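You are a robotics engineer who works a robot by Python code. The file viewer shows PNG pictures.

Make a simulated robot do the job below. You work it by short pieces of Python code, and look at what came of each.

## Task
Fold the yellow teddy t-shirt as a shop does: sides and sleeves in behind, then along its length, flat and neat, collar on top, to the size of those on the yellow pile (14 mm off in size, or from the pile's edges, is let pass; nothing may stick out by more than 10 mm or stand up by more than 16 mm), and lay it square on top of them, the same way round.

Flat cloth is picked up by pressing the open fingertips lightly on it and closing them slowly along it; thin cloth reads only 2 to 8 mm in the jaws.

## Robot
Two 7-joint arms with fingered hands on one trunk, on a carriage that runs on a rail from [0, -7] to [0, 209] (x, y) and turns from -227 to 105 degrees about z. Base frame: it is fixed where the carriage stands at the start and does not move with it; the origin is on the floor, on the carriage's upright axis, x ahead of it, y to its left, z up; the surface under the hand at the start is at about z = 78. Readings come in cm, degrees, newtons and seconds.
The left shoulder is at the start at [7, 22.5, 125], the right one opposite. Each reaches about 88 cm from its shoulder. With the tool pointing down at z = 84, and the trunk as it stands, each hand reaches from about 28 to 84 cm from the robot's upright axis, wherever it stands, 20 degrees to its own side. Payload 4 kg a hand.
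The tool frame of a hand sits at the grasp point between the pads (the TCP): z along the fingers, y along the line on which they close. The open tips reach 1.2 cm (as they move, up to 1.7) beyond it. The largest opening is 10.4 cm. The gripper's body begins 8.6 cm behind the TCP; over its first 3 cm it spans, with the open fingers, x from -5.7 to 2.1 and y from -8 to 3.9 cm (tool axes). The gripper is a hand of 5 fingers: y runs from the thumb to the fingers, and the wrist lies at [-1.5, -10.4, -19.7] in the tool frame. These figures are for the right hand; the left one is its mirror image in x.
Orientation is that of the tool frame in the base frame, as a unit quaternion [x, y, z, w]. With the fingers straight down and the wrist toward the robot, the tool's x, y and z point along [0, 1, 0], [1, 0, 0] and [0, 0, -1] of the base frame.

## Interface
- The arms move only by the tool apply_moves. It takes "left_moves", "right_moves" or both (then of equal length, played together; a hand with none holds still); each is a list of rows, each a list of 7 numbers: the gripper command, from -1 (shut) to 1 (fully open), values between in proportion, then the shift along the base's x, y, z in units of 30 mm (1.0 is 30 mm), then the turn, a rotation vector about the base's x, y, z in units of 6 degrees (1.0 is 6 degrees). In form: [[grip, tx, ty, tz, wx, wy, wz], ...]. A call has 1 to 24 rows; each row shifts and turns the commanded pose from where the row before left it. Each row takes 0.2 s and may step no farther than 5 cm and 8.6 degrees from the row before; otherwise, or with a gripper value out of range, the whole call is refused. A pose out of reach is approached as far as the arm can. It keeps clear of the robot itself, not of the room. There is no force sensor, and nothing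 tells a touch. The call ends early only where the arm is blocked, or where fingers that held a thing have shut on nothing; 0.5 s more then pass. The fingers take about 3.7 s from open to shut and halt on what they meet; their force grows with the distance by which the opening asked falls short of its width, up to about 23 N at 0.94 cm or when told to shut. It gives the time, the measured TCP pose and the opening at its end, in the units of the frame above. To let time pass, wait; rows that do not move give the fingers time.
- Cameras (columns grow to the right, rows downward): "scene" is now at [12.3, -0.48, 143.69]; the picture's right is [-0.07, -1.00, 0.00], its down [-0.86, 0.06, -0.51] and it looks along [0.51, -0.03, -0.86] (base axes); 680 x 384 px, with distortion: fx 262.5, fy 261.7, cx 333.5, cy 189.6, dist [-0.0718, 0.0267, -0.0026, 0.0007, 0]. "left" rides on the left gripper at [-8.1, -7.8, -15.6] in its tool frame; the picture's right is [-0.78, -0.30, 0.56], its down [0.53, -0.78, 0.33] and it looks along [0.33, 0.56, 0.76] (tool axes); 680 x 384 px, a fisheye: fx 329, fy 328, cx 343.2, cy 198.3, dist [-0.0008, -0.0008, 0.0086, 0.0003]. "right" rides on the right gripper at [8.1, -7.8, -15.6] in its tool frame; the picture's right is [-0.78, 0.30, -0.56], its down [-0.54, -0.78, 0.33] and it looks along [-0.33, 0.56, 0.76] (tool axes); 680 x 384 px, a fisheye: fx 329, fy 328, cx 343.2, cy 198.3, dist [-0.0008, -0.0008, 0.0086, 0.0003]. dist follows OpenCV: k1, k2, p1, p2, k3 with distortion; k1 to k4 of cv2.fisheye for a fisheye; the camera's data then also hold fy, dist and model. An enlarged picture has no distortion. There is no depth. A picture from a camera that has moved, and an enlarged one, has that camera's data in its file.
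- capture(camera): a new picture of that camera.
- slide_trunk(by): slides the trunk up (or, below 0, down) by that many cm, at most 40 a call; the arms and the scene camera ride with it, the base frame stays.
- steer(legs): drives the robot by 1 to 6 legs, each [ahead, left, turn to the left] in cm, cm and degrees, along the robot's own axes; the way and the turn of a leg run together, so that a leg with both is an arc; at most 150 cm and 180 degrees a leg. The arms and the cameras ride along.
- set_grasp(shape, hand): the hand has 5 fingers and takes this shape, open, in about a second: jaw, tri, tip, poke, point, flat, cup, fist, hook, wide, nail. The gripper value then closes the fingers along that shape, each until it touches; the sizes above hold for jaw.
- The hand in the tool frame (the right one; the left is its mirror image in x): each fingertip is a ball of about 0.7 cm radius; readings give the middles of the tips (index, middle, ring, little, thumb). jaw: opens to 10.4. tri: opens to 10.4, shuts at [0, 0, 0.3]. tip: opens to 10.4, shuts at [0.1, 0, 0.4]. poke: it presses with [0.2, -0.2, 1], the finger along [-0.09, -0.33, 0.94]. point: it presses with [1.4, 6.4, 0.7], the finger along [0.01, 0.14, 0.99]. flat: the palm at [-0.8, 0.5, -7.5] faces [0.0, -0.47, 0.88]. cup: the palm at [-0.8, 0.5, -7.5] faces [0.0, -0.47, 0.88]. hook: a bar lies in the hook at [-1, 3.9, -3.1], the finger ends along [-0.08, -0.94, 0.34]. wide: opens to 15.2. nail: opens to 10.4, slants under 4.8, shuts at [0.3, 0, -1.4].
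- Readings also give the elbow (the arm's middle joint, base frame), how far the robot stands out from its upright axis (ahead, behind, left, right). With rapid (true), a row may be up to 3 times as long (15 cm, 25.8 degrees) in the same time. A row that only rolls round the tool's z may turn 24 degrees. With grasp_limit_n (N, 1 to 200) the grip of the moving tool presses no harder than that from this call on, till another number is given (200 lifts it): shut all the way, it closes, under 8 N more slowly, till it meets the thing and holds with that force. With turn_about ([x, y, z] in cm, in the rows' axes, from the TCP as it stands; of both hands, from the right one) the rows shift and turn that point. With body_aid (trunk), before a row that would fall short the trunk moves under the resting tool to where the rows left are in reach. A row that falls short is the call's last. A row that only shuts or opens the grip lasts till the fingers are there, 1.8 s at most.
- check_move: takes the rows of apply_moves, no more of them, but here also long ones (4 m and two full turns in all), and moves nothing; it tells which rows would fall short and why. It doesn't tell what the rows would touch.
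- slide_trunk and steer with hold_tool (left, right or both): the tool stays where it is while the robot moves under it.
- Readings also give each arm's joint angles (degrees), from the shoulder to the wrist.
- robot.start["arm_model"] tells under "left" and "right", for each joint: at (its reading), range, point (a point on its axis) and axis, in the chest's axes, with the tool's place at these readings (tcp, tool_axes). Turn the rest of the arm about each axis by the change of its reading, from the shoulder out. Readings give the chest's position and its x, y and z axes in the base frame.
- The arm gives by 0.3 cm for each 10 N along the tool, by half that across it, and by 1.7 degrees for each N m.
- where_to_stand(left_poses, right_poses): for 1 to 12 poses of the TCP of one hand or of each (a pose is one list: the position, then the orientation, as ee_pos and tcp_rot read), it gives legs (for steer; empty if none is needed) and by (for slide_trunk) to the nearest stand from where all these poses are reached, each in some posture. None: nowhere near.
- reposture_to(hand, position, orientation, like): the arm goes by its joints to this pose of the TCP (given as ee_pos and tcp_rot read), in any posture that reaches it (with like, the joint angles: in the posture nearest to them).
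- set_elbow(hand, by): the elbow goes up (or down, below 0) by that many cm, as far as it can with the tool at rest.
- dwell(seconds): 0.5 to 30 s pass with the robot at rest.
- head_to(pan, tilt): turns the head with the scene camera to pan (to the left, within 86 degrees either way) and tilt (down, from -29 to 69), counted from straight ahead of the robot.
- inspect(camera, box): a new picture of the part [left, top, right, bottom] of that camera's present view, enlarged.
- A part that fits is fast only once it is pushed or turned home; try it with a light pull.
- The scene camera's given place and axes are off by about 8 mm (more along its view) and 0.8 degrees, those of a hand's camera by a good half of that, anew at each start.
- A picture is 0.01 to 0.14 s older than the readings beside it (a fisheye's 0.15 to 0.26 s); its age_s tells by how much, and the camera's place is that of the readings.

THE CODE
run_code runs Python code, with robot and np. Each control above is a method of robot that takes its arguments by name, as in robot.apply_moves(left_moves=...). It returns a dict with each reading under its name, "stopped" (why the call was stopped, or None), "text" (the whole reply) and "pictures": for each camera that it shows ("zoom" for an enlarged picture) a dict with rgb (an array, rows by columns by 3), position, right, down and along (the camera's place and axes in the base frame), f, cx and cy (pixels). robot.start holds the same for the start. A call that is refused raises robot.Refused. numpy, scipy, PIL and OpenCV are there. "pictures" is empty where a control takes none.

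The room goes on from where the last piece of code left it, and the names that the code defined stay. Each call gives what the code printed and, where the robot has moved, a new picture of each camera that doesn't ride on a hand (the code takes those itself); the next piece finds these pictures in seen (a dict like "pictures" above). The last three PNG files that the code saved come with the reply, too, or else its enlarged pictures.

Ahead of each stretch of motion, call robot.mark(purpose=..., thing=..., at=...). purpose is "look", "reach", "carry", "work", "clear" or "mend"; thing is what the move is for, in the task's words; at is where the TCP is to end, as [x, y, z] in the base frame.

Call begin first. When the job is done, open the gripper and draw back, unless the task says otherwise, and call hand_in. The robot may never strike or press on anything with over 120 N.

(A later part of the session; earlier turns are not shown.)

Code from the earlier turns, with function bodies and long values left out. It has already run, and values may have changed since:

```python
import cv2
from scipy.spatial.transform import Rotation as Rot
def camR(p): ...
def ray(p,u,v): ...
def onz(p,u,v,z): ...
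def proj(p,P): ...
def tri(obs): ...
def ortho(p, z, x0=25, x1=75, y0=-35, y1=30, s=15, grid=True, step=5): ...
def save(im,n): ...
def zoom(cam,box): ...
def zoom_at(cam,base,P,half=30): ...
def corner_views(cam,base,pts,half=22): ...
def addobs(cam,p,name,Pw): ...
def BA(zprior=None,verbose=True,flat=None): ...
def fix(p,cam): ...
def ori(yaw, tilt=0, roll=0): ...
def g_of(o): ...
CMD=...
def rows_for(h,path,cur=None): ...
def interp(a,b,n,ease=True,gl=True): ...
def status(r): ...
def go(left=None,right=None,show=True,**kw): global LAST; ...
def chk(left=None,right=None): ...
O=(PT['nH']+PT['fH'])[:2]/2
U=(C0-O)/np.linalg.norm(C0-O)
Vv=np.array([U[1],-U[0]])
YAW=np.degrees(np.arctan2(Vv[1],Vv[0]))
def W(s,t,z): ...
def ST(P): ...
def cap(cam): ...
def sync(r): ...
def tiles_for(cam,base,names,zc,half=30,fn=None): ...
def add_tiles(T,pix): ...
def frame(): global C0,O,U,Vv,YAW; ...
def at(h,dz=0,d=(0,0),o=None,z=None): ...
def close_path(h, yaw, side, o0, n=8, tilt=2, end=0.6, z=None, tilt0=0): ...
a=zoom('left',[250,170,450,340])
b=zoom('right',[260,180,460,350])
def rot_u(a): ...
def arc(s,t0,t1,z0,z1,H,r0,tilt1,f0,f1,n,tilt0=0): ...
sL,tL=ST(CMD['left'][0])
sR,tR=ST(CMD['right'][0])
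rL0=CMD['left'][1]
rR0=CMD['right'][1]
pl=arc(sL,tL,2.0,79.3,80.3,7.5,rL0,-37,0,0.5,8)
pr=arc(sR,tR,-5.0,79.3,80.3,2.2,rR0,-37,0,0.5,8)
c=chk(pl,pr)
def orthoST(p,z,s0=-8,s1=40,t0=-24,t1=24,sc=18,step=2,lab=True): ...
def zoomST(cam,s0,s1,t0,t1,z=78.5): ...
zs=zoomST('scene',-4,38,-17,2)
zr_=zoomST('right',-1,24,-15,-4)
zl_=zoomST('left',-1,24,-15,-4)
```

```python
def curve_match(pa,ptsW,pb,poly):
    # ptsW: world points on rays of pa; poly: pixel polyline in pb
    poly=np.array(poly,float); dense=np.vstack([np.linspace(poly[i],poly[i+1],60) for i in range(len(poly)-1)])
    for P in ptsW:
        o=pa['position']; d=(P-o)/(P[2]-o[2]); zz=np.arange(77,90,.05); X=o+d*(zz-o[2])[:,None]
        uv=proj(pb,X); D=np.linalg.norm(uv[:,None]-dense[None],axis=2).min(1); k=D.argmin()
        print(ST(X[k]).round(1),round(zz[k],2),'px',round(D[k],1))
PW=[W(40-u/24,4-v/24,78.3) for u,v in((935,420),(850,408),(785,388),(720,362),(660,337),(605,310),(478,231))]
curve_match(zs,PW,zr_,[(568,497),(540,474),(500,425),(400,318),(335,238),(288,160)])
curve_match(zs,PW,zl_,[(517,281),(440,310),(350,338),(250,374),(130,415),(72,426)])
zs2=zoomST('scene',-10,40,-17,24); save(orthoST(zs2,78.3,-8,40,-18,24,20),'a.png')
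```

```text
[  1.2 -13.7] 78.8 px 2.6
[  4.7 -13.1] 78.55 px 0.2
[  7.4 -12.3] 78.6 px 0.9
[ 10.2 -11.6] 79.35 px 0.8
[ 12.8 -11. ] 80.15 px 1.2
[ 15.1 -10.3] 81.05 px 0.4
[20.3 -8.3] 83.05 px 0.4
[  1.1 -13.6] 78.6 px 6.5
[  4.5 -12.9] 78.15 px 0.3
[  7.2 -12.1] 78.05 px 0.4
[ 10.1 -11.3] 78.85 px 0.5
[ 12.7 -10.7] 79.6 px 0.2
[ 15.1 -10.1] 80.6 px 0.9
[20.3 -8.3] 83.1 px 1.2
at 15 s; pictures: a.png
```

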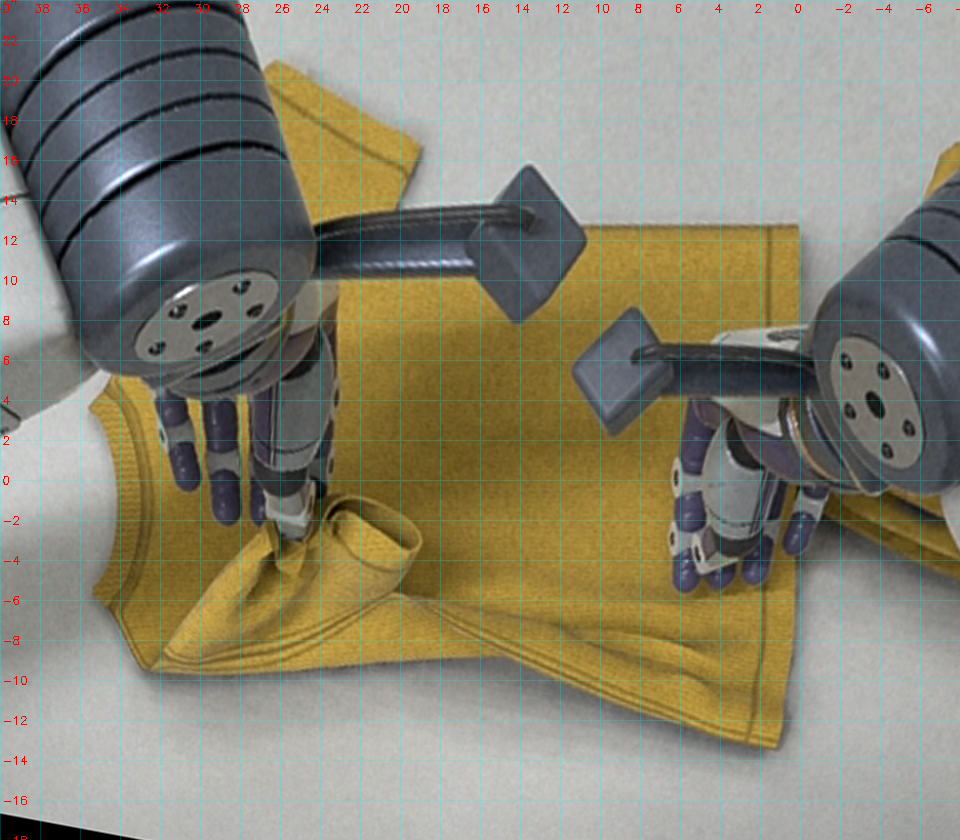

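```python
pl=[]
for i in range(1,7):
    f=0.5+0.33*i/6; a=np.pi*f
    pl.append((W(25.2,-7.43+8.6*(-np.cos(a)),79.3+1.0*f+7.5*np.sin(a)),rot_u(-37*f)*rL0,0))
pr=interp(CMD['right'],(W(6.5,-9.5,85.5),ori(YAW+5),4.0),6,gl=False)
c=chk(pl,pr)
if 'every row is in reach' in c['text']:
    robot.mark(purpose='work',thing='fold the near sleeve of the yellow t-shirt in',at=pl[-1][0].tolist())
    r=go(pl,pr)
    zs=zoomST('scene',-4,38,-17,4); save(orthoST(zs,78.3,-6,40,-18,6,24),'a.png')
    zr_=zoomST('right',-1,24,-15,-2); save(zr_['rgb'],'b.png')
    zl_=zoomST('left',-1,24,-15,-2); save(zl_['rgb'],'c.png')
```

```text
every row is in reach
left fingertips at the last pose, as now bent (base frame): [[54.8, 3.3, 83.0], [54.7, 5.3, 83.5], [55.0, 6.9, 83.7], [56.1, 8.3, 84.6], [54.0, 4.0, 84.0]]
right fingertips at the last pose, as now bent (base frame): [[42.5, -12.3, 85.2], [42.5, -13.9, 85.2], [42.2, -15.5, 85.5], [42.4, -17.1, 86.7], [43.0, -13.0, 85.9]]
t 17.0 stopped None
left [54.21, 4.28, 83.96] err [ 0.02 -0.12  0.01] [ 0.1 -0.2 -0.3] open 0.33 elbow [38.9, 34.2, 103.6]
    tips [[-0.81, 1.23, 0.51], [1.06, 0.48, 0.11], [2.65, 0.2, -0.07], [4.26, 0.6, -1.19], [-0.32, -0.12, 0.0]] z [82.96, 83.59, 83.82, 84.54, 84.03]
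right [42.06, -12.78, 85.56] err [-0.02 -0.07  0.06] [0.1 0.1 0. ] open 3.99 elbow [7.0, -33.4, 99.6]
    tips [[0.56, 2.69, 0.37], [-1.03, 2.76, 0.49], [-2.69, 2.64, -0.01], [-4.24, 2.87, -1.29], [-0.03, -2.82, 0.32]] z [85.19, 85.06, 85.56, 86.84, 85.24]
at 17 s; pictures: scene, a.png, b.png, c.png
```

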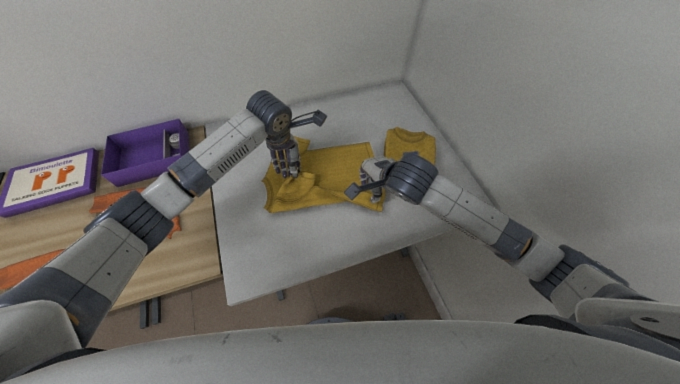

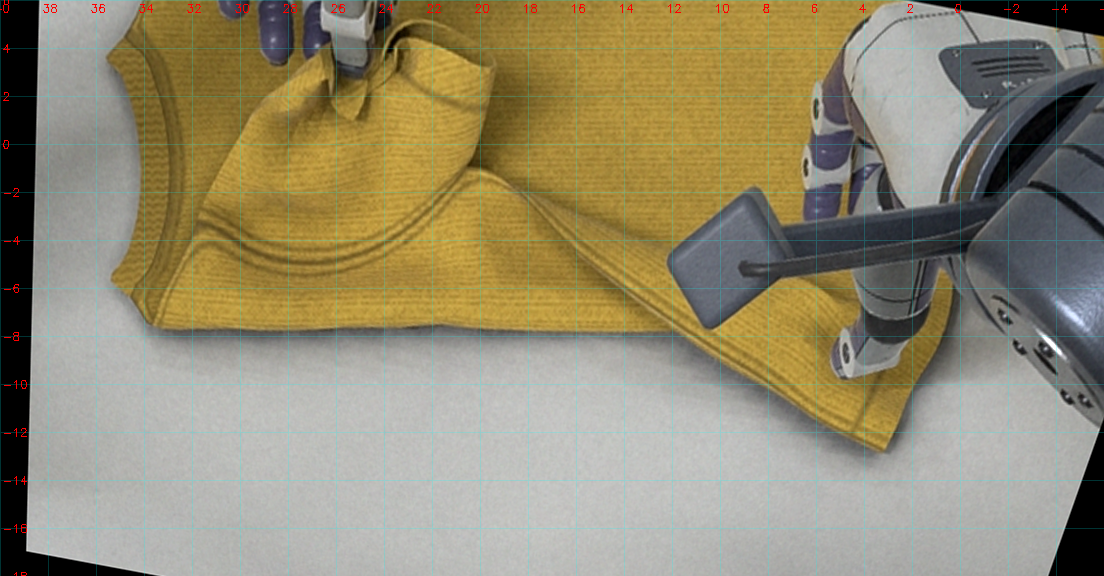

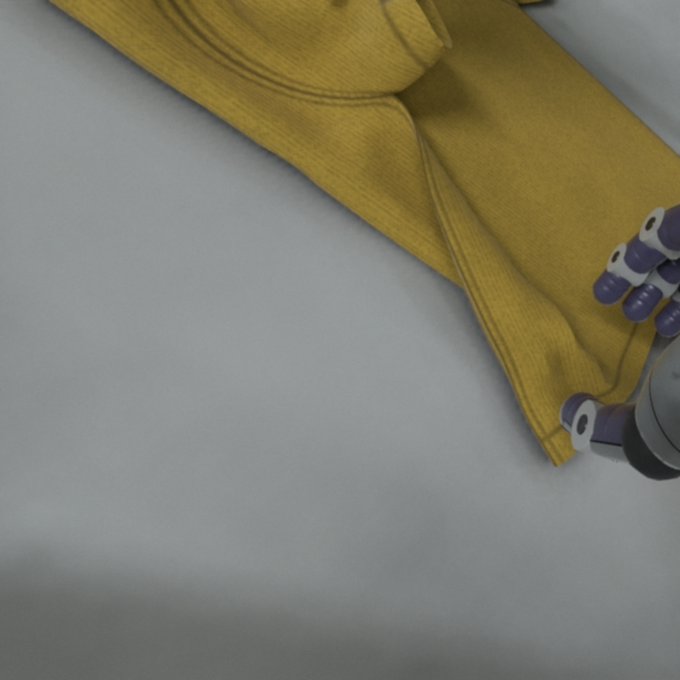

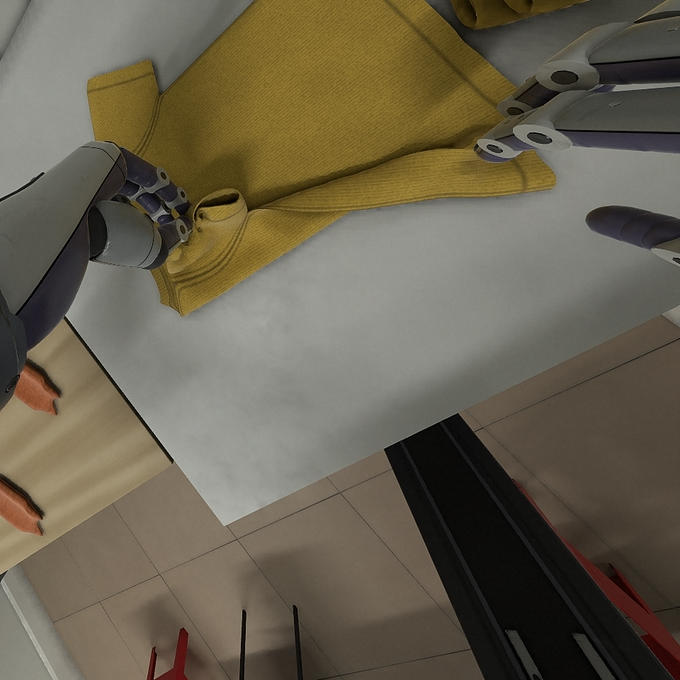

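```python
def OW(u,v,s1=40,t1=6,sc=24,z=78.3): return W(s1-u/sc,t1-v/sc,z)
PW=[OW(u,v) for u,v in((884,453),(850,437),(800,410),(750,378),(700,350),(660,325),(600,280),(540,215),(478,167))]
curve_match(zs,PW,zr_,[(557,467),(540,442),(515,395),(490,345),(463,288),(440,225),(425,165),(412,118),(398,95)])
curve_match(zs,PW,zl_,[(555,188),(520,193),(470,196),(420,201),(380,206),(350,211),(300,210),(265,208),(247,211)])
print('ridge'); curve_match(zs,[OW(u,v) for u,v in((790,280),(820,297),(600,232),(650,252))],zr_,[(440,165),(490,235),(540,290),(565,315),(590,355),(610,390)])
a=zoom('left',[420,0,680,160]); save(a['rgb'],'a.png')
```

```text
[  3.2 -13. ] 78.5 px 0.1
[  4.8 -12.5] 78.95 px 0.1
[  6.8 -11.3] 78.7 px 0.1
[  9.  -10.4] 79.6 px 0.2
[10.9 -8.8] 78.65 px 0.0
[12.5 -7.6] 78.35 px 0.5
[15.  -5.6] 78.15 px 0.4
[17.7 -4.2] 80.35 px 0.1
[20.2 -2.2] 80.3 px 0.1
[  3.4 -13.2] 79.0 px 0.1
[  4.8 -12.5] 79.0 px 0.2
[  6.8 -11.3] 78.8 px 0.1
[  8.9 -10.1] 79.0 px 0.2
[11. -9.] 79.05 px 0.3
[12.7 -8.1] 79.3 px 0.3
[15.2 -6.5] 79.8 px 0.1
[17.7 -4.4] 80.7 px 0.1
[20.2 -2.6] 80.95 px 0.2
ridge
[ 6.8 -4.9] 77.0 px 3.1
[  8.8 -12.8] 89.95 px 6.2
[14.9 -2.9] 77.0 px 4.6
[12.7 -3.7] 77.0 px 5.1
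at 17 s; pictures: a.png
```

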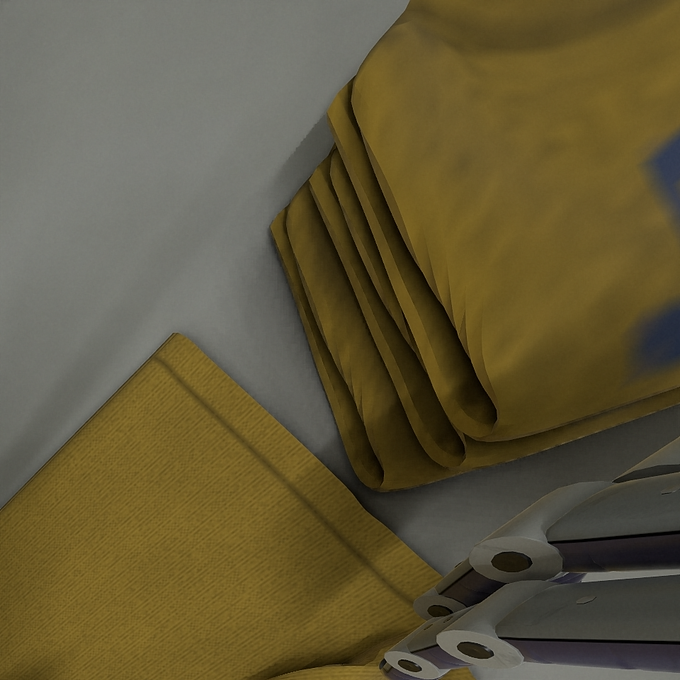

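```python
def tcp_for(tip_world,R,tip_tool): return np.array(tip_world)-R.apply(tip_tool)
def thumb_tool(o): return np.array([0,-(o/2+0.72),0.29])
yw=YAW-22; Rg=ori(yw,30); dvec=np.array([np.cos(np.radians(yw)),np.sin(np.radians(yw)),0])
E=W(5.9,-11.85,78.6)
A=(tcp_for(E-dvec*2.2+[0,0,1.5],Rg,thumb_tool(4.5)),Rg,4.5)
B=(tcp_for(E-dvec*1.5,Rg,thumb_tool(4.5)),Rg,4.5)
Cc=(tcp_for(E+dvec*0.8,Rg,thumb_tool(4.5)),Rg,4.5)
pr=interp(CMD['right'],A,8,gl=False); pr+=interp(A,B,2,ease=False)
c=chk(None,pr+interp(B,Cc,4,ease=False))
if 'every row is in reach' in c['text']:
    robot.mark(purpose='mend',thing='take the near hem corner of the yellow t-shirt anew',at=Cc[0].tolist())
    r=go(None,pr); print(r['stands out'])
    a=zoom('right',[230,170,460,370]); save(a['rgb'],'a.png')
    zl_=zoomST('left',0,12,-16,-6); save(zl_['rgb'],'c.png')
```

```text
every row is in reach
right fingertips at the last pose, as now bent (base frame): [[44.9, -15.4, 81.4], [44.1, -16.9, 81.4], [43.1, -18.2, 81.7], [41.9, -19.2, 82.9], [40.5, -13.5, 78.7]]
t 19.5 stopped None
left [54.12, 4.34, 83.99] err [-0.07 -0.06  0.04] [ 0.2 -0.1 -0.2] open 0.33 elbow [38.9, 34.2, 103.6]
    tips [[-0.81, 1.23, 0.51], [1.06, 0.48, 0.11], [2.65, 0.2, -0.07], [4.26, 0.6, -1.19], [-0.32, -0.12, 0.0]] z [82.99, 83.62, 83.85, 84.58, 84.06]
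right [40.38, -13.42, 80.56] err [-0.08  0.    0.22] [-0.1  0.   0.2] open 4.38 elbow [-1.2, -25.8, 94.1]
    tips [[0.55, 3.1, 0.38], [-1.09, 2.95, 0.45], [-2.73, 3.01, -0.07], [-4.15, 3.2, -1.23], [-0.04, -2.86, 0.34]] z [81.78, 81.65, 82.13, 83.24, 78.83]
[62.0, 69.0, 215.0, 44.0]
at 20 s; pictures: scene, a.png, c.png
```

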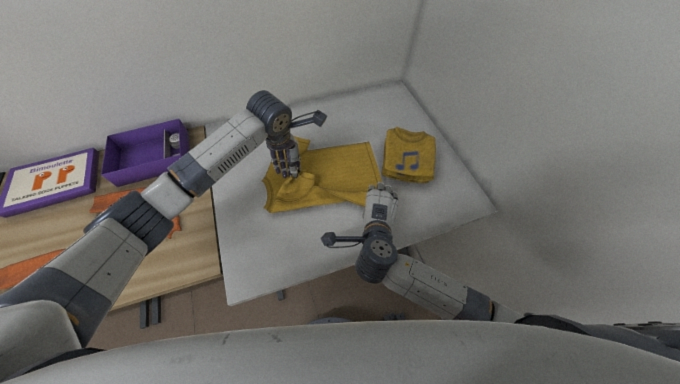

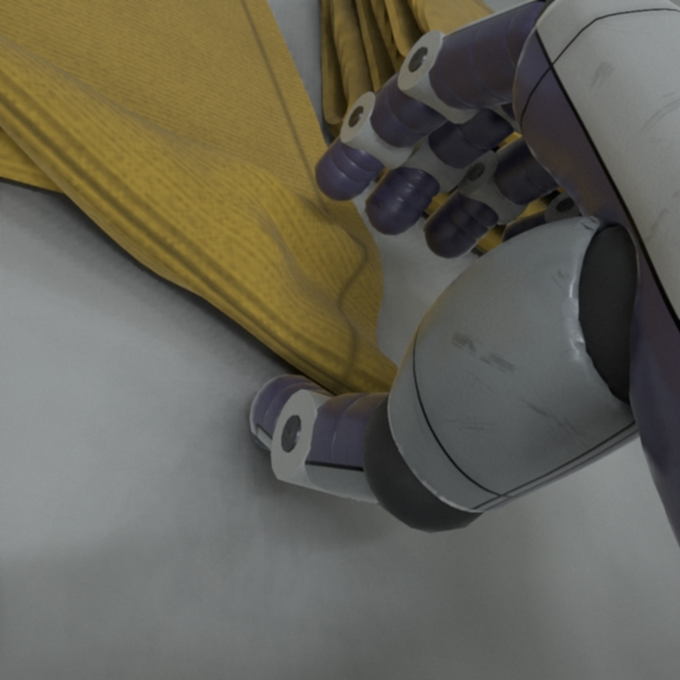

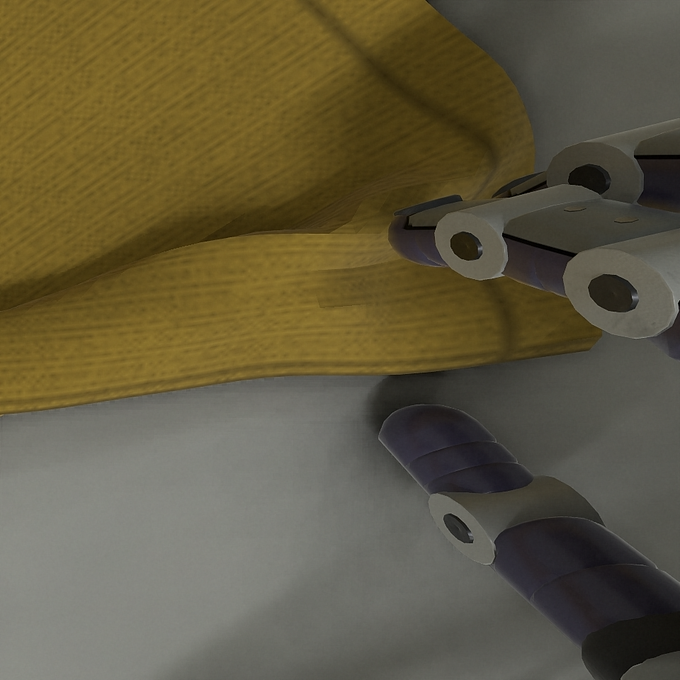

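```python
Cc=(tcp_for(E+dvec*0.8+[0,0,0.17],Rg,thumb_tool(4.5)),Rg,4.5)
r=go(None,interp(CMD['right'],Cc,5,ease=False))
a=zoom('right',[230,170,460,370]); save(a['rgb'],'a.png')
zl_=zoomST('left',0,12,-16,-6); save(zl_['rgb'],'c.png')
```

```text
t 20.9 stopped None
left [54.14, 4.31, 83.96] err [-0.05 -0.09  0.01] [ 0.2 -0.1 -0.2] open 0.33 elbow [38.9, 34.2, 103.5]
    tips [[-0.81, 1.23, 0.51], [1.06, 0.48, 0.11], [2.65, 0.2, -0.07], [4.26, 0.6, -1.19], [-0.32, -0.12, 0.0]] z [82.96, 83.59, 83.82, 84.55, 84.03]
right [42.39, -14.56, 80.71] err [-0.06  0.03  0.2 ] [0.1 0.2 0.2] open 4.53 elbow [0.3, -26.3, 94.3]
    tips [[0.55, 3.1, 0.38], [-1.09, 2.95, 0.45], [-2.73, 3.01, -0.07], [-4.15, 3.2, -1.23], [0.01, -3.13, 0.32]] z [81.92, 81.79, 82.27, 83.37, 78.88]
at 21 s; pictures: scene, a.png, c.png
```

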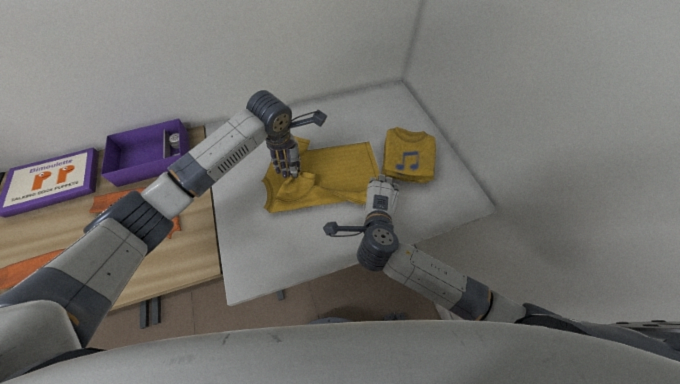

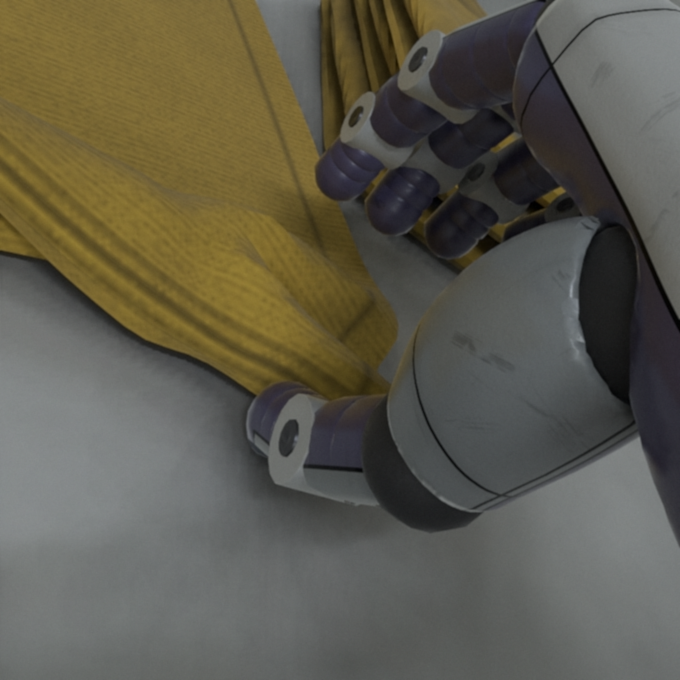

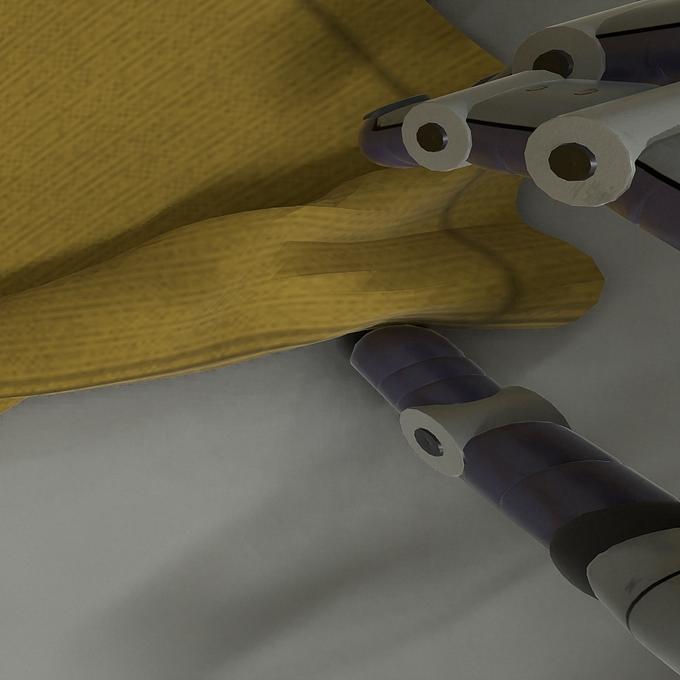

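```python
TH=E+dvec*0.7+np.array([0,0,0.2])
pr=[]
for tl,o in((26,3.9),(22,3.3),(18,2.7),(13,2.2),(8,2.2),(4,2.2)):
    Rq=ori(yw,tl); pr.append((tcp_for(TH,Rq,thumb_tool(o)),Rq,o))
r=go(None,pr)
a=zoom('right',[230,170,460,370]); save(a['rgb'],'a.png')
zl_=zoomST('left',0,12,-16,-4); save(zl_['rgb'],'c.png')
```

```text
t 22.6 stopped None
left [54.16, 4.32, 83.96] err [-0.03 -0.08  0.01] [ 0.2 -0.1 -0.2] open 0.33 elbow [39.0, 34.2, 103.5]
    tips [[-0.81, 1.23, 0.51], [1.06, 0.48, 0.11], [2.65, 0.2, -0.07], [4.26, 0.6, -1.19], [-0.32, -0.12, 0.0]] z [82.96, 83.59, 83.82, 84.55, 84.03]
right [41.79, -14.26, 79.24] err [-0.02 -0.04  0.02] [-0.2 -0.3  0.1] open 1.44 elbow [4.0, -26.9, 94.7]
    tips [[0.59, 1.07, 0.39], [-1.09, 1.29, 0.3], [-2.68, 0.85, 0.02], [-4.31, 1.03, -1.29], [0.03, -1.12, 0.24]] z [78.93, 79.04, 79.28, 80.6, 78.92]
at 23 s; pictures: scene, a.png, c.png
```

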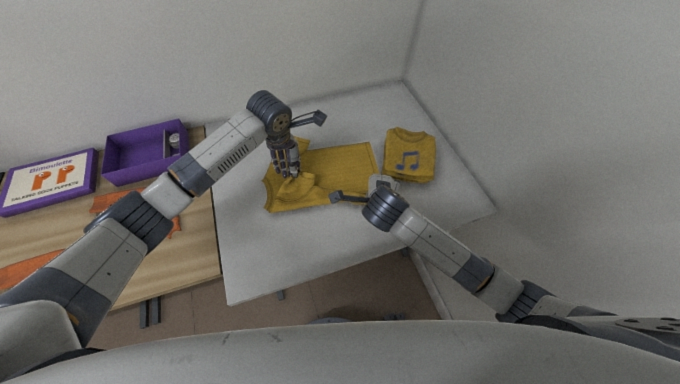

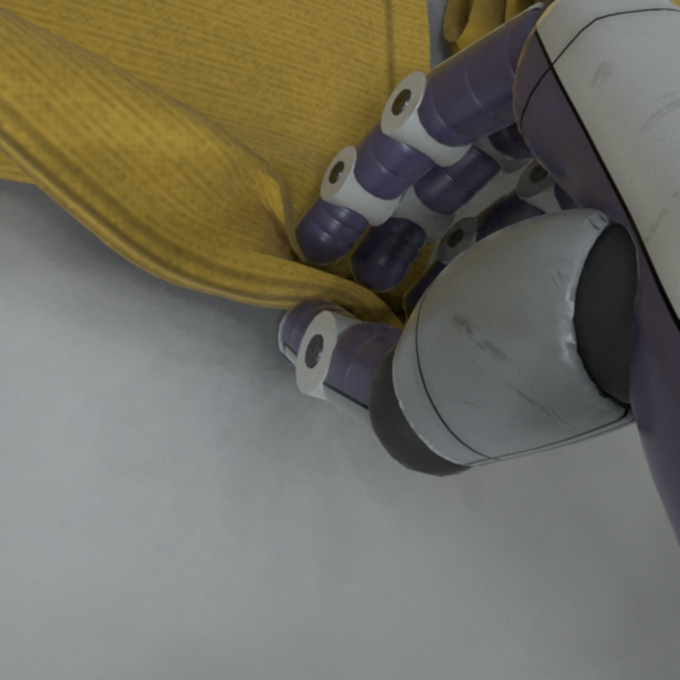

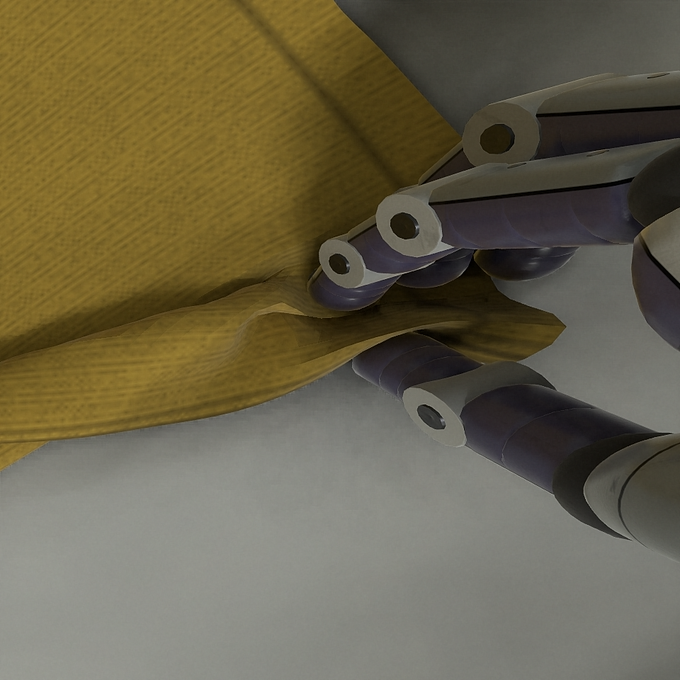

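```python
p,Rq,_=CMD['right']
r=go(None,[(p,Rq,1.2),(p,Rq,0.6),(p,Rq,0),(p,Rq,0)],grasp_limit_n=8)
a=zoom('right',[230,170,460,370]); save(a['rgb'],'a.png')
zl_=zoomST('left',0,12,-16,-4); save(zl_['rgb'],'c.png')
```

```text
t 24.1 stopped None
left [54.16, 4.31, 83.96] err [-0.03 -0.09  0.01] [ 0.2 -0.1 -0.2] open 0.33 elbow [38.9, 34.2, 103.5]
    tips [[-0.81, 1.23, 0.51], [1.06, 0.48, 0.11], [2.65, 0.2, -0.07], [4.26, 0.6, -1.19], [-0.32, -0.12, 0.0]] z [82.96, 83.59, 83.82, 84.55, 84.03]
right [41.82, -14.29, 79.26] err [ 0.01 -0.07  0.04] [-0.2 -0.3  0.1] open 0.84 elbow [4.0, -26.9, 94.7]
    tips [[0.56, 0.92, 0.26], [-1.05, 0.87, 0.27], [-2.7, 0.61, -0.02], [-4.31, 0.81, -1.34], [0.1, -0.62, 0.1]] z [79.07, 79.06, 79.33, 80.66, 79.11]
at 24 s; pictures: scene, a.png, c.png
```

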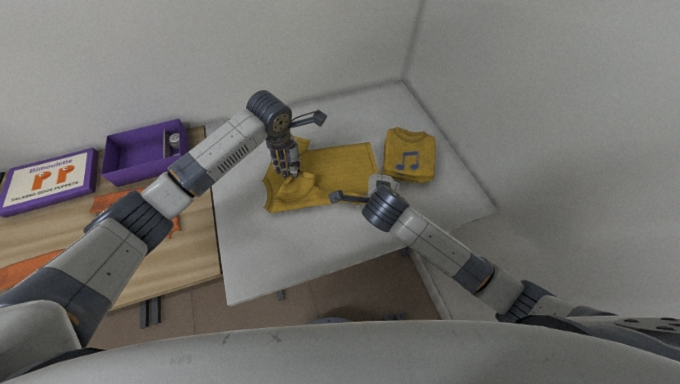

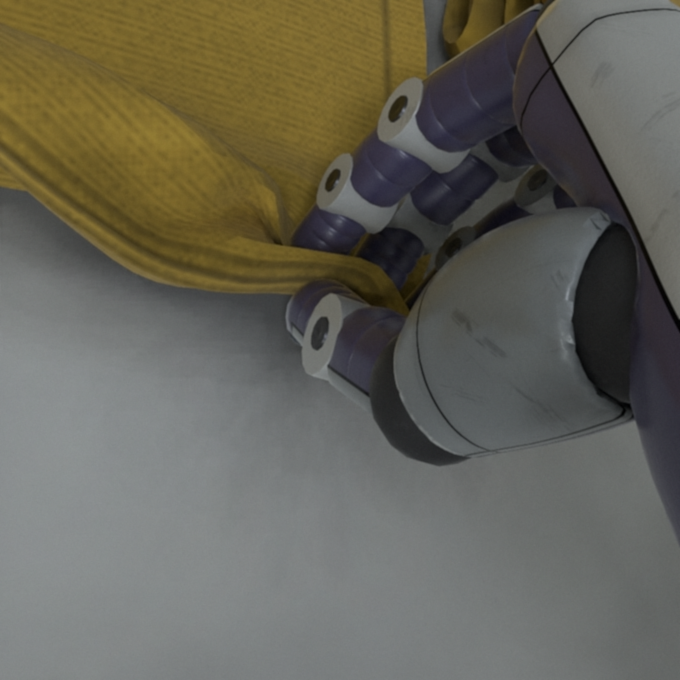

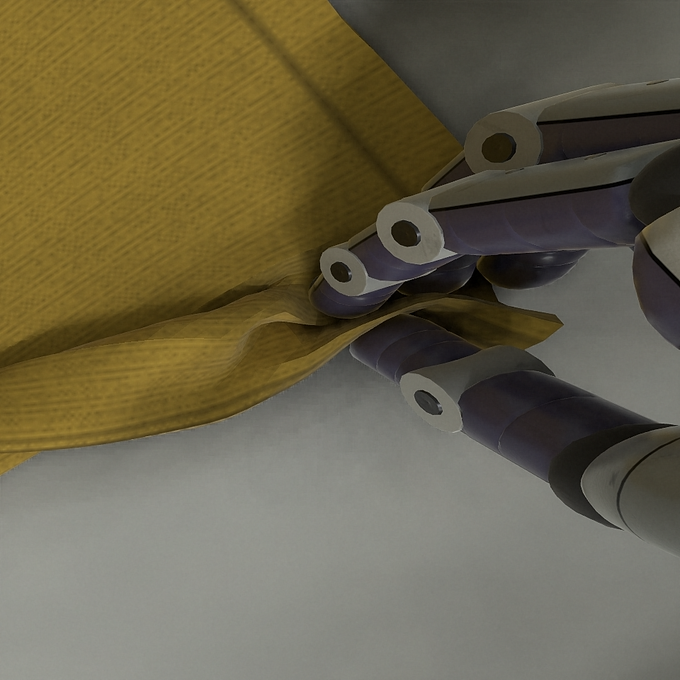

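```python
from scipy.interpolate import CubicSpline, PchipInterpolator
from scipy.spatial.transform import Slerp
def spline(way,n,ease=True):
    # way: list of (pos,rot,open) incl. start
    P=np.array([w[0] for w in way],float); Rs=Rot.concatenate([w[1] for w in way])
    d=np.linalg.norm(np.diff(P,axis=0),axis=1)+np.array([np.degrees((way[i+1][1]*way[i][1].inv()).magnitude())*0.12 for i in range(len(way)-1)])+1e-3
    k=np.r_[0,np.cumsum(d)]; k/=k[-1]
    f=PchipInterpolator(k,P); sl=Slerp(k,Rs); out=[]
    for i in range(1,n+1):
        t=i/n; s=min(1,(1-np.cos(np.pi*t))/2*0.5+0.5*t if ease else t)
        out.append((f(s),sl(s),float(np.interp(s,k,[w[2] for w in way]))))
    return out
print(ST(CMD['right'][0]))
pr=spline([tuple(CMD['right']),(W(4.2,-9.3,81.5),ori(YAW-20,-2),0),(W(3.5,-7.6,82.9),ori(YAW-17,-10),0),(W(3.2,-5.4,82.4),ori(YAW-15,-18),0)],9)
pl=interp(CMD['left'],(W(25.2,0.45,81.6),rot_u(-36)*rL0,0),9)
c=chk(pl,pr)
if 'every row is in reach' in c['text']:
    robot.mark(purpose='work',thing='fold the near side of the yellow t-shirt in',at=pr[-1][0].tolist())
    r=go(pl,pr); print(r['stands out'])
    zs=zoomST('scene',-4,38,-17,6); save(orthoST(zs,78.6,-6,40,-14,10,24),'a.png')
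    save(cap('right')['rgb'],'b.png')
    zl_=zoomST('left',-4,14,-12,3); save(zl_['rgb'],'c.png')
```

```text
[ 4.96523023 -9.53636364]
every row is in reach
left fingertips at the last pose, as now bent (base frame): [[55.2, 3.2, 80.6], [55.2, 5.2, 81.1], [55.5, 6.8, 81.3], [56.7, 8.2, 82.1], [54.5, 3.9, 81.7]]
right fingertips at the last pose, as now bent (base frame): [[46.6, -16.4, 81.8], [45.9, -18.0, 81.8], [45.1, -19.4, 82.2], [45.0, -21.1, 83.4], [45.0, -16.3, 82.5]]
t 27.2 stopped None
left [54.64, 4.23, 81.66] err [-0.03 -0.1   0.06] [ 0.3 -0.1 -0.2] open 0.33 elbow [39.1, 32.4, 103.5]
    tips [[-0.81, 1.23, 0.51], [1.06, 0.48, 0.11], [2.65, 0.2, -0.07], [4.26, 0.6, -1.19], [-0.29, 0.08, -0.07]] z [80.59, 81.25, 81.49, 82.12, 81.69]
right [45.6, -16.72, 82.35] err [-0.05 -0.15 -0.05] [-0.3 -0.2  0.2] open 0.18 elbow [12.3, -27.9, 97.3]
    tips [[0.64, 0.78, 0.37], [-1.08, 0.66, 0.36], [-2.71, 0.3, -0.02], [-4.35, 0.51, -1.23], [-0.02, -0.68, 0.07]] z [81.76, 81.81, 82.29, 83.38, 82.49]
[63.0, 69.0, 215.0, 43.0]
at 28 s; pictures: scene, a.png, b.png, c.png
```

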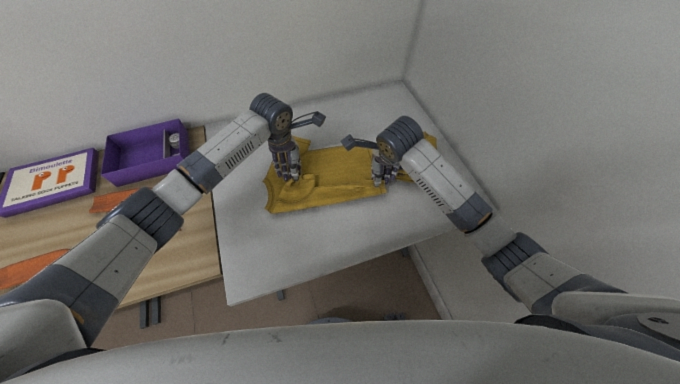

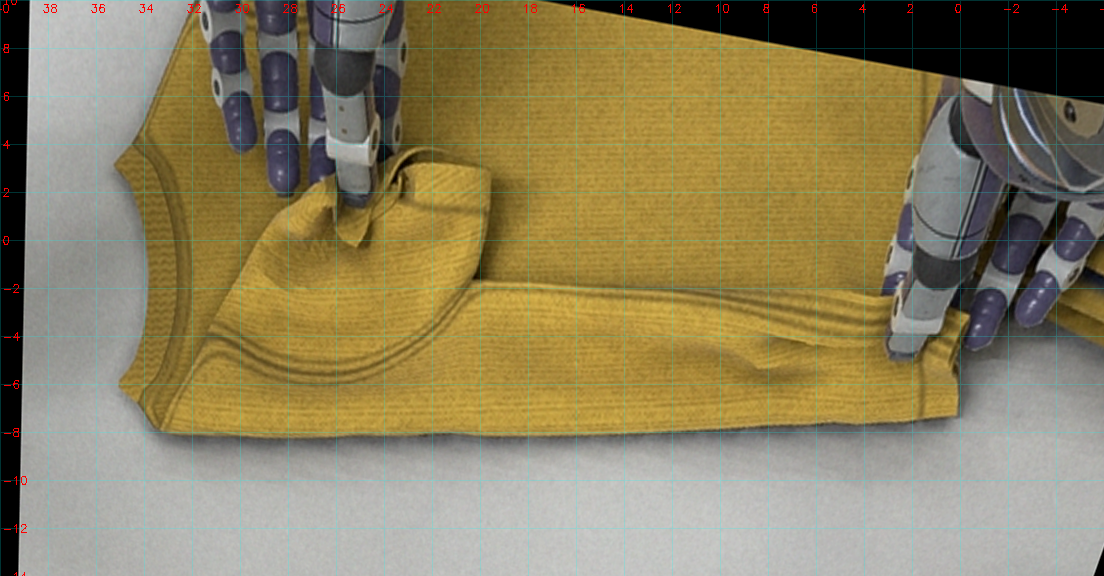

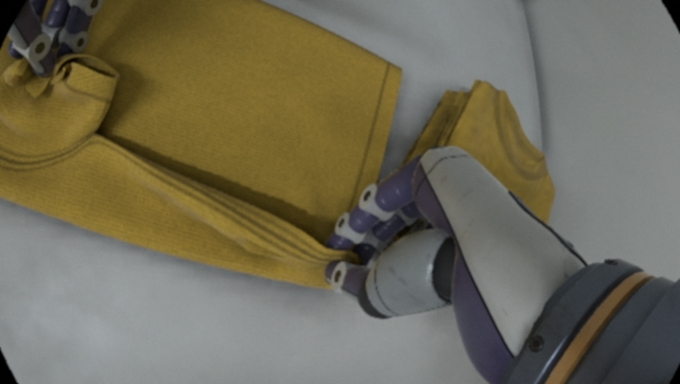

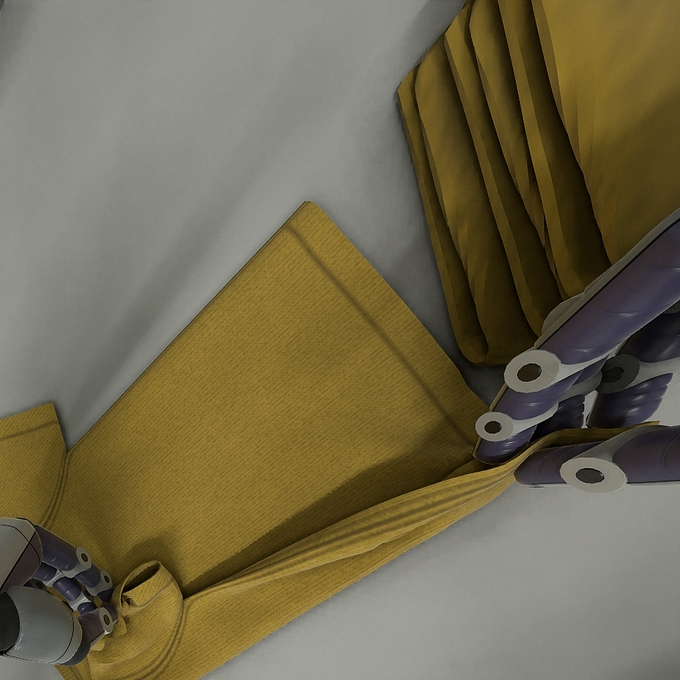

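```python
robot.mark(purpose='clear',thing='let go of the near side of the yellow t-shirt',at=W(25.2,7,86).tolist())
RL=rot_u(-36)*rL0; RR=ori(YAW-15,-16)
pl=[(W(25.2,0.4,81.2),RL,0),(W(25.2,0.35,80.8),RL,0),(W(25.2,0.35,80.9),RL,1.0),(W(25.2,0.4,81.1),RL,2.0),(W(25.2,0.5,81.3),RL,2.6),(W(25.2,0.6,81.4),RL,2.6),(W(25.2,1.4,81.5),RL,2.6),(W(25.2,2.4,81.6),RL,2.6),(W(25.2,3.6,81.9),RL,2.6),(W(25.2,5,82.6),rot_u(-32)*rL0,2.6),(W(25.2,6.5,84),rot_u(-26)*rL0,2.6),(W(25.2,8,85.5),rot_u(-20)*rL0,3)]
pr=[(W(3.2,-5.1,82.0),RR,0),(W(3.2,-4.9,81.7),RR,0),(W(3.2,-4.9,81.7),RR,1.0),(W(3.2,-4.9,81.8),RR,1.9),(W(3.2,-4.9,81.9),RR,1.9),(W(3.2,-4.8,82.2),RR,1.9),(W(3.3,-4.5,82.9),RR,1.9),(W(3.4,-4.0,83.7),RR,1.9),(W(3.5,-3.2,84.5),RR,1.9),(W(3.7,-2,85.3),ori(YAW-12,-14),2.3),(W(4,-0.3,86),ori(YAW-8,-11),2.7),(W(4.3,1.5,86.5),ori(YAW-4,-8),3.1)]
r=go(pl,pr); print(r['stands out'])
zs=zoomST('scene',-4,38,-12,22); save(orthoST(zs,78.5,-6,40,-12,24,22),'a.png')
save(np.vstack([cap('left')['rgb'],cap('right')['rgb']]),'b.png')
zl_=zoomST('right',16,34,-9,8); save(zl_['rgb'],'c.png')
```

```text
t 30.5 stopped None
left [62.15, 3.06, 85.6] err [ 0.02 -0.16  0.1 ] [-0.1 -0.1 -0.1] open 2.85 elbow [40.8, 32.5, 105.8]
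    tips [[-0.56, 2.17, 0.4], [1.14, 2.24, 0.42], [2.7, 2.31, 0.05], [4.31, 2.36, -1.2], [0.02, -2.33, 0.3]] z [84.57, 84.48, 84.76, 85.89, 86.03]
right [52.61, -16.67, 86.49] err [-0.02 -0.17 -0.01] [ 0.2 -0.3 -0.1] open 2.91 elbow [16.0, -28.0, 99.1]
    tips [[0.64, 2.28, 0.35], [-1.14, 2.14, 0.41], [-2.78, 2.29, -0.01], [-4.31, 2.48, -1.2], [0.01, -2.26, 0.33]] z [85.84, 85.79, 86.18, 87.33, 86.47]
[69.0, 69.0, 215.0, 43.0]
at 30 s; pictures: scene, a.png, b.png, c.png
```

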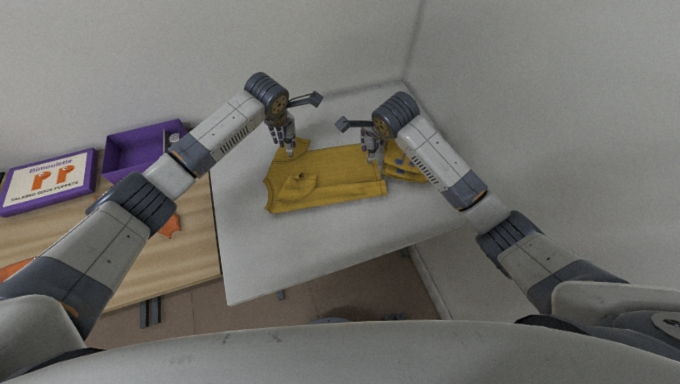

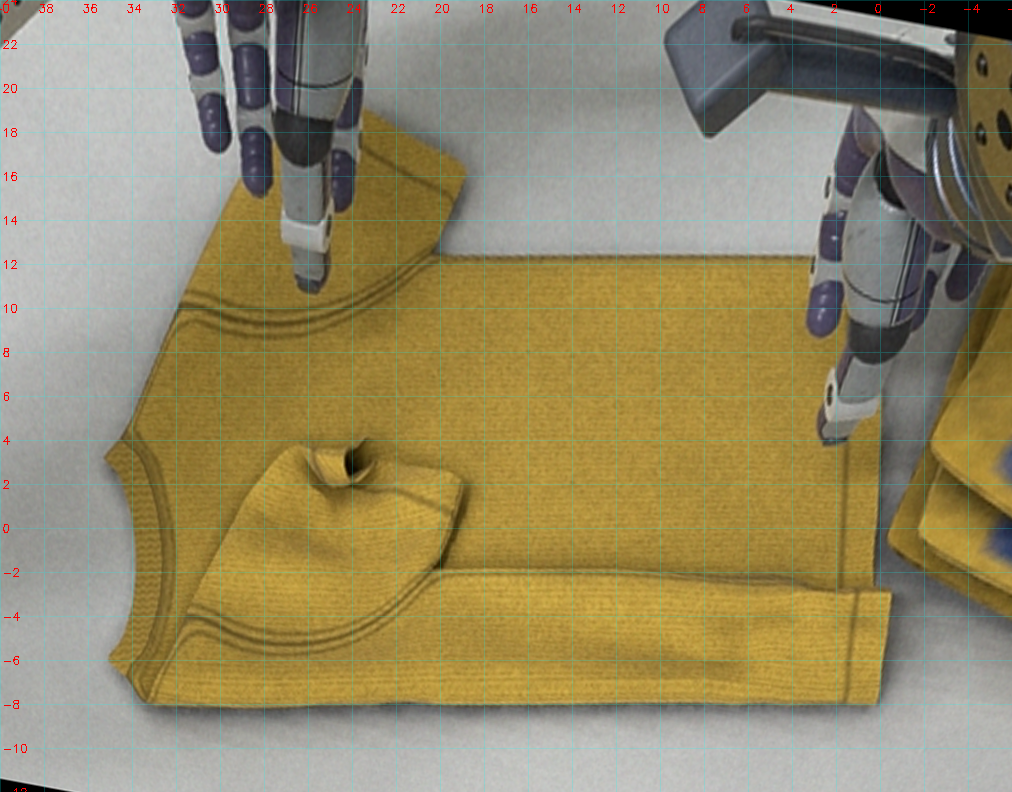

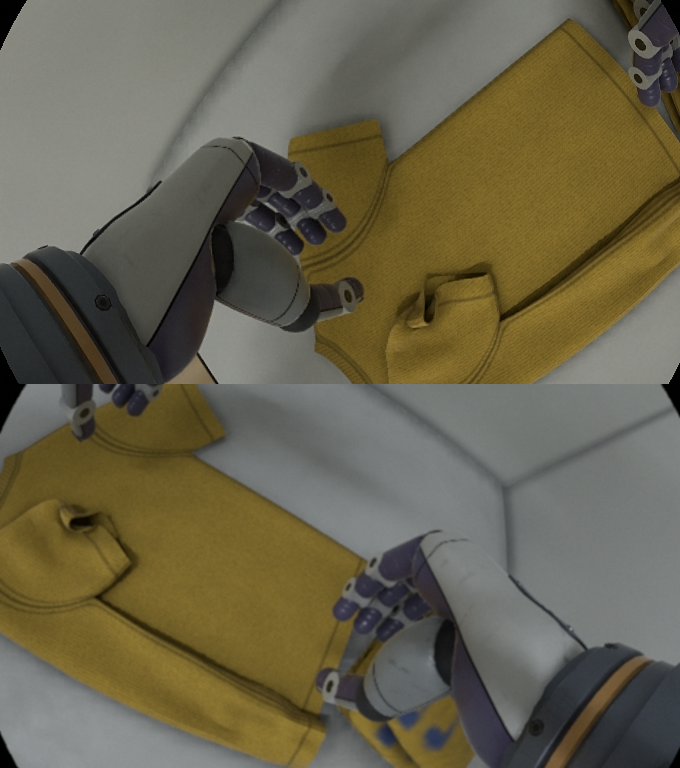

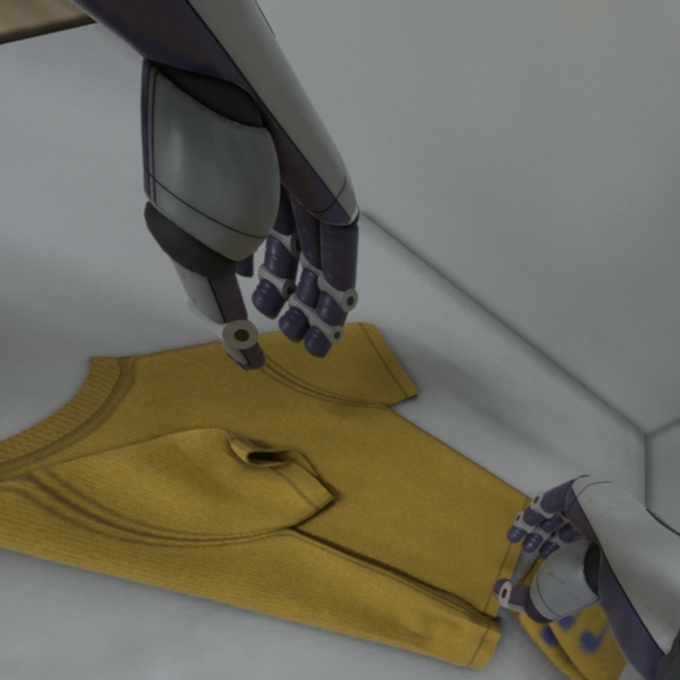

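```python
a=zoomST('left',21,29,-1,6,79); b=zoomST('scene',20,30,-2,7,79); c=fix(zoom('right',[35,95,135,175]),'right')
save(a['rgb'],'a.png'); save(b['rgb'],'b.png'); save(c['rgb'],'c.png')
```

```text
at 30 s; pictures: a.png, b.png, c.png
```

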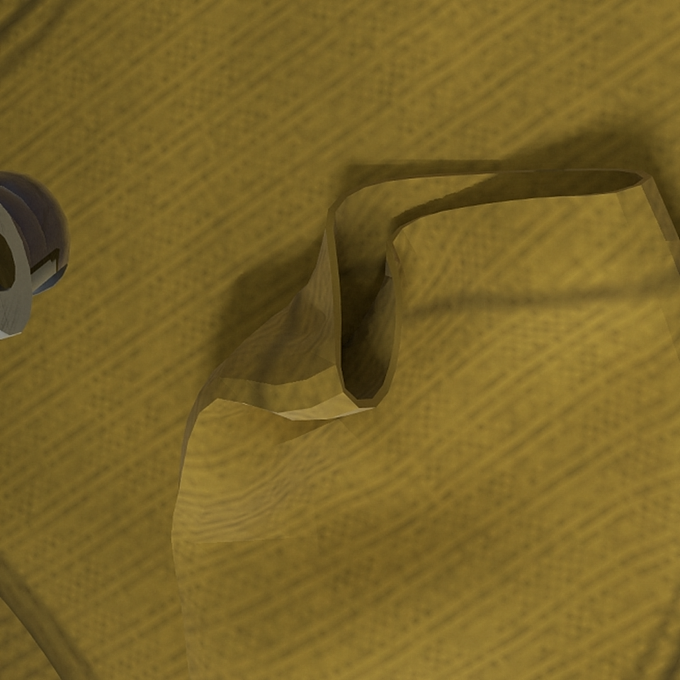

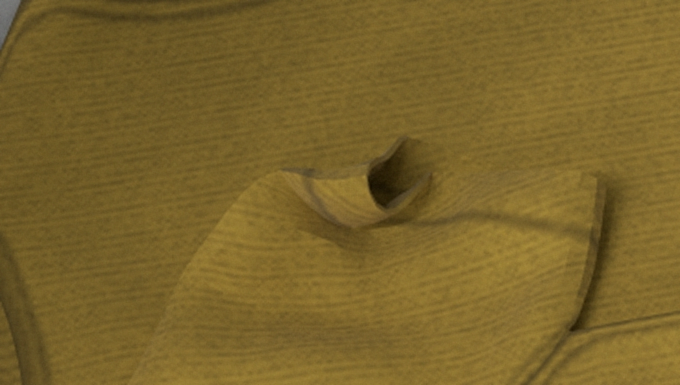

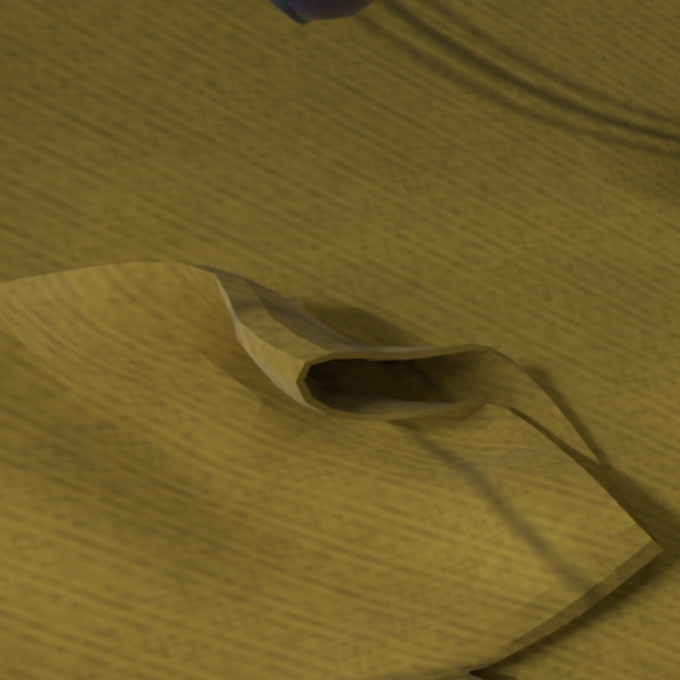

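```python
for n,o in (('tip',[(a,366,405),(c,300,385),(b,380,205)]),('cuff bottom',[(a,650,176),(c,660,548),(b,606,178)]),('top bend',[(a,212,398),(c,215,273),(b,288,170)]),('inner bend',[(a,390,238),(c,490,403),(b,432,172)]),('outer bend',[(a,335,205),(c,490,347),(b,405,137)])):
    X,e=tri(o); print(n,ST(X).round(2),X[2].round(2),np.round(e,2))
```

```text
tip [24.24  1.06] 80.65 [0.02 0.21 0.23]
cuff bottom [18.93  1.54] 79.36 [0.02 0.03 0.03]
top bend [26.17  2.24] 80.78 [0.1 0.1 0.2]
inner bend [22.85  2.76] 78.96 [0.01 0.06 0.05]
outer bend [23.31  3.67] 79.25 [0.09 0.11 0.05]
at 30 s; pictures: none, as the robot has not moved
```

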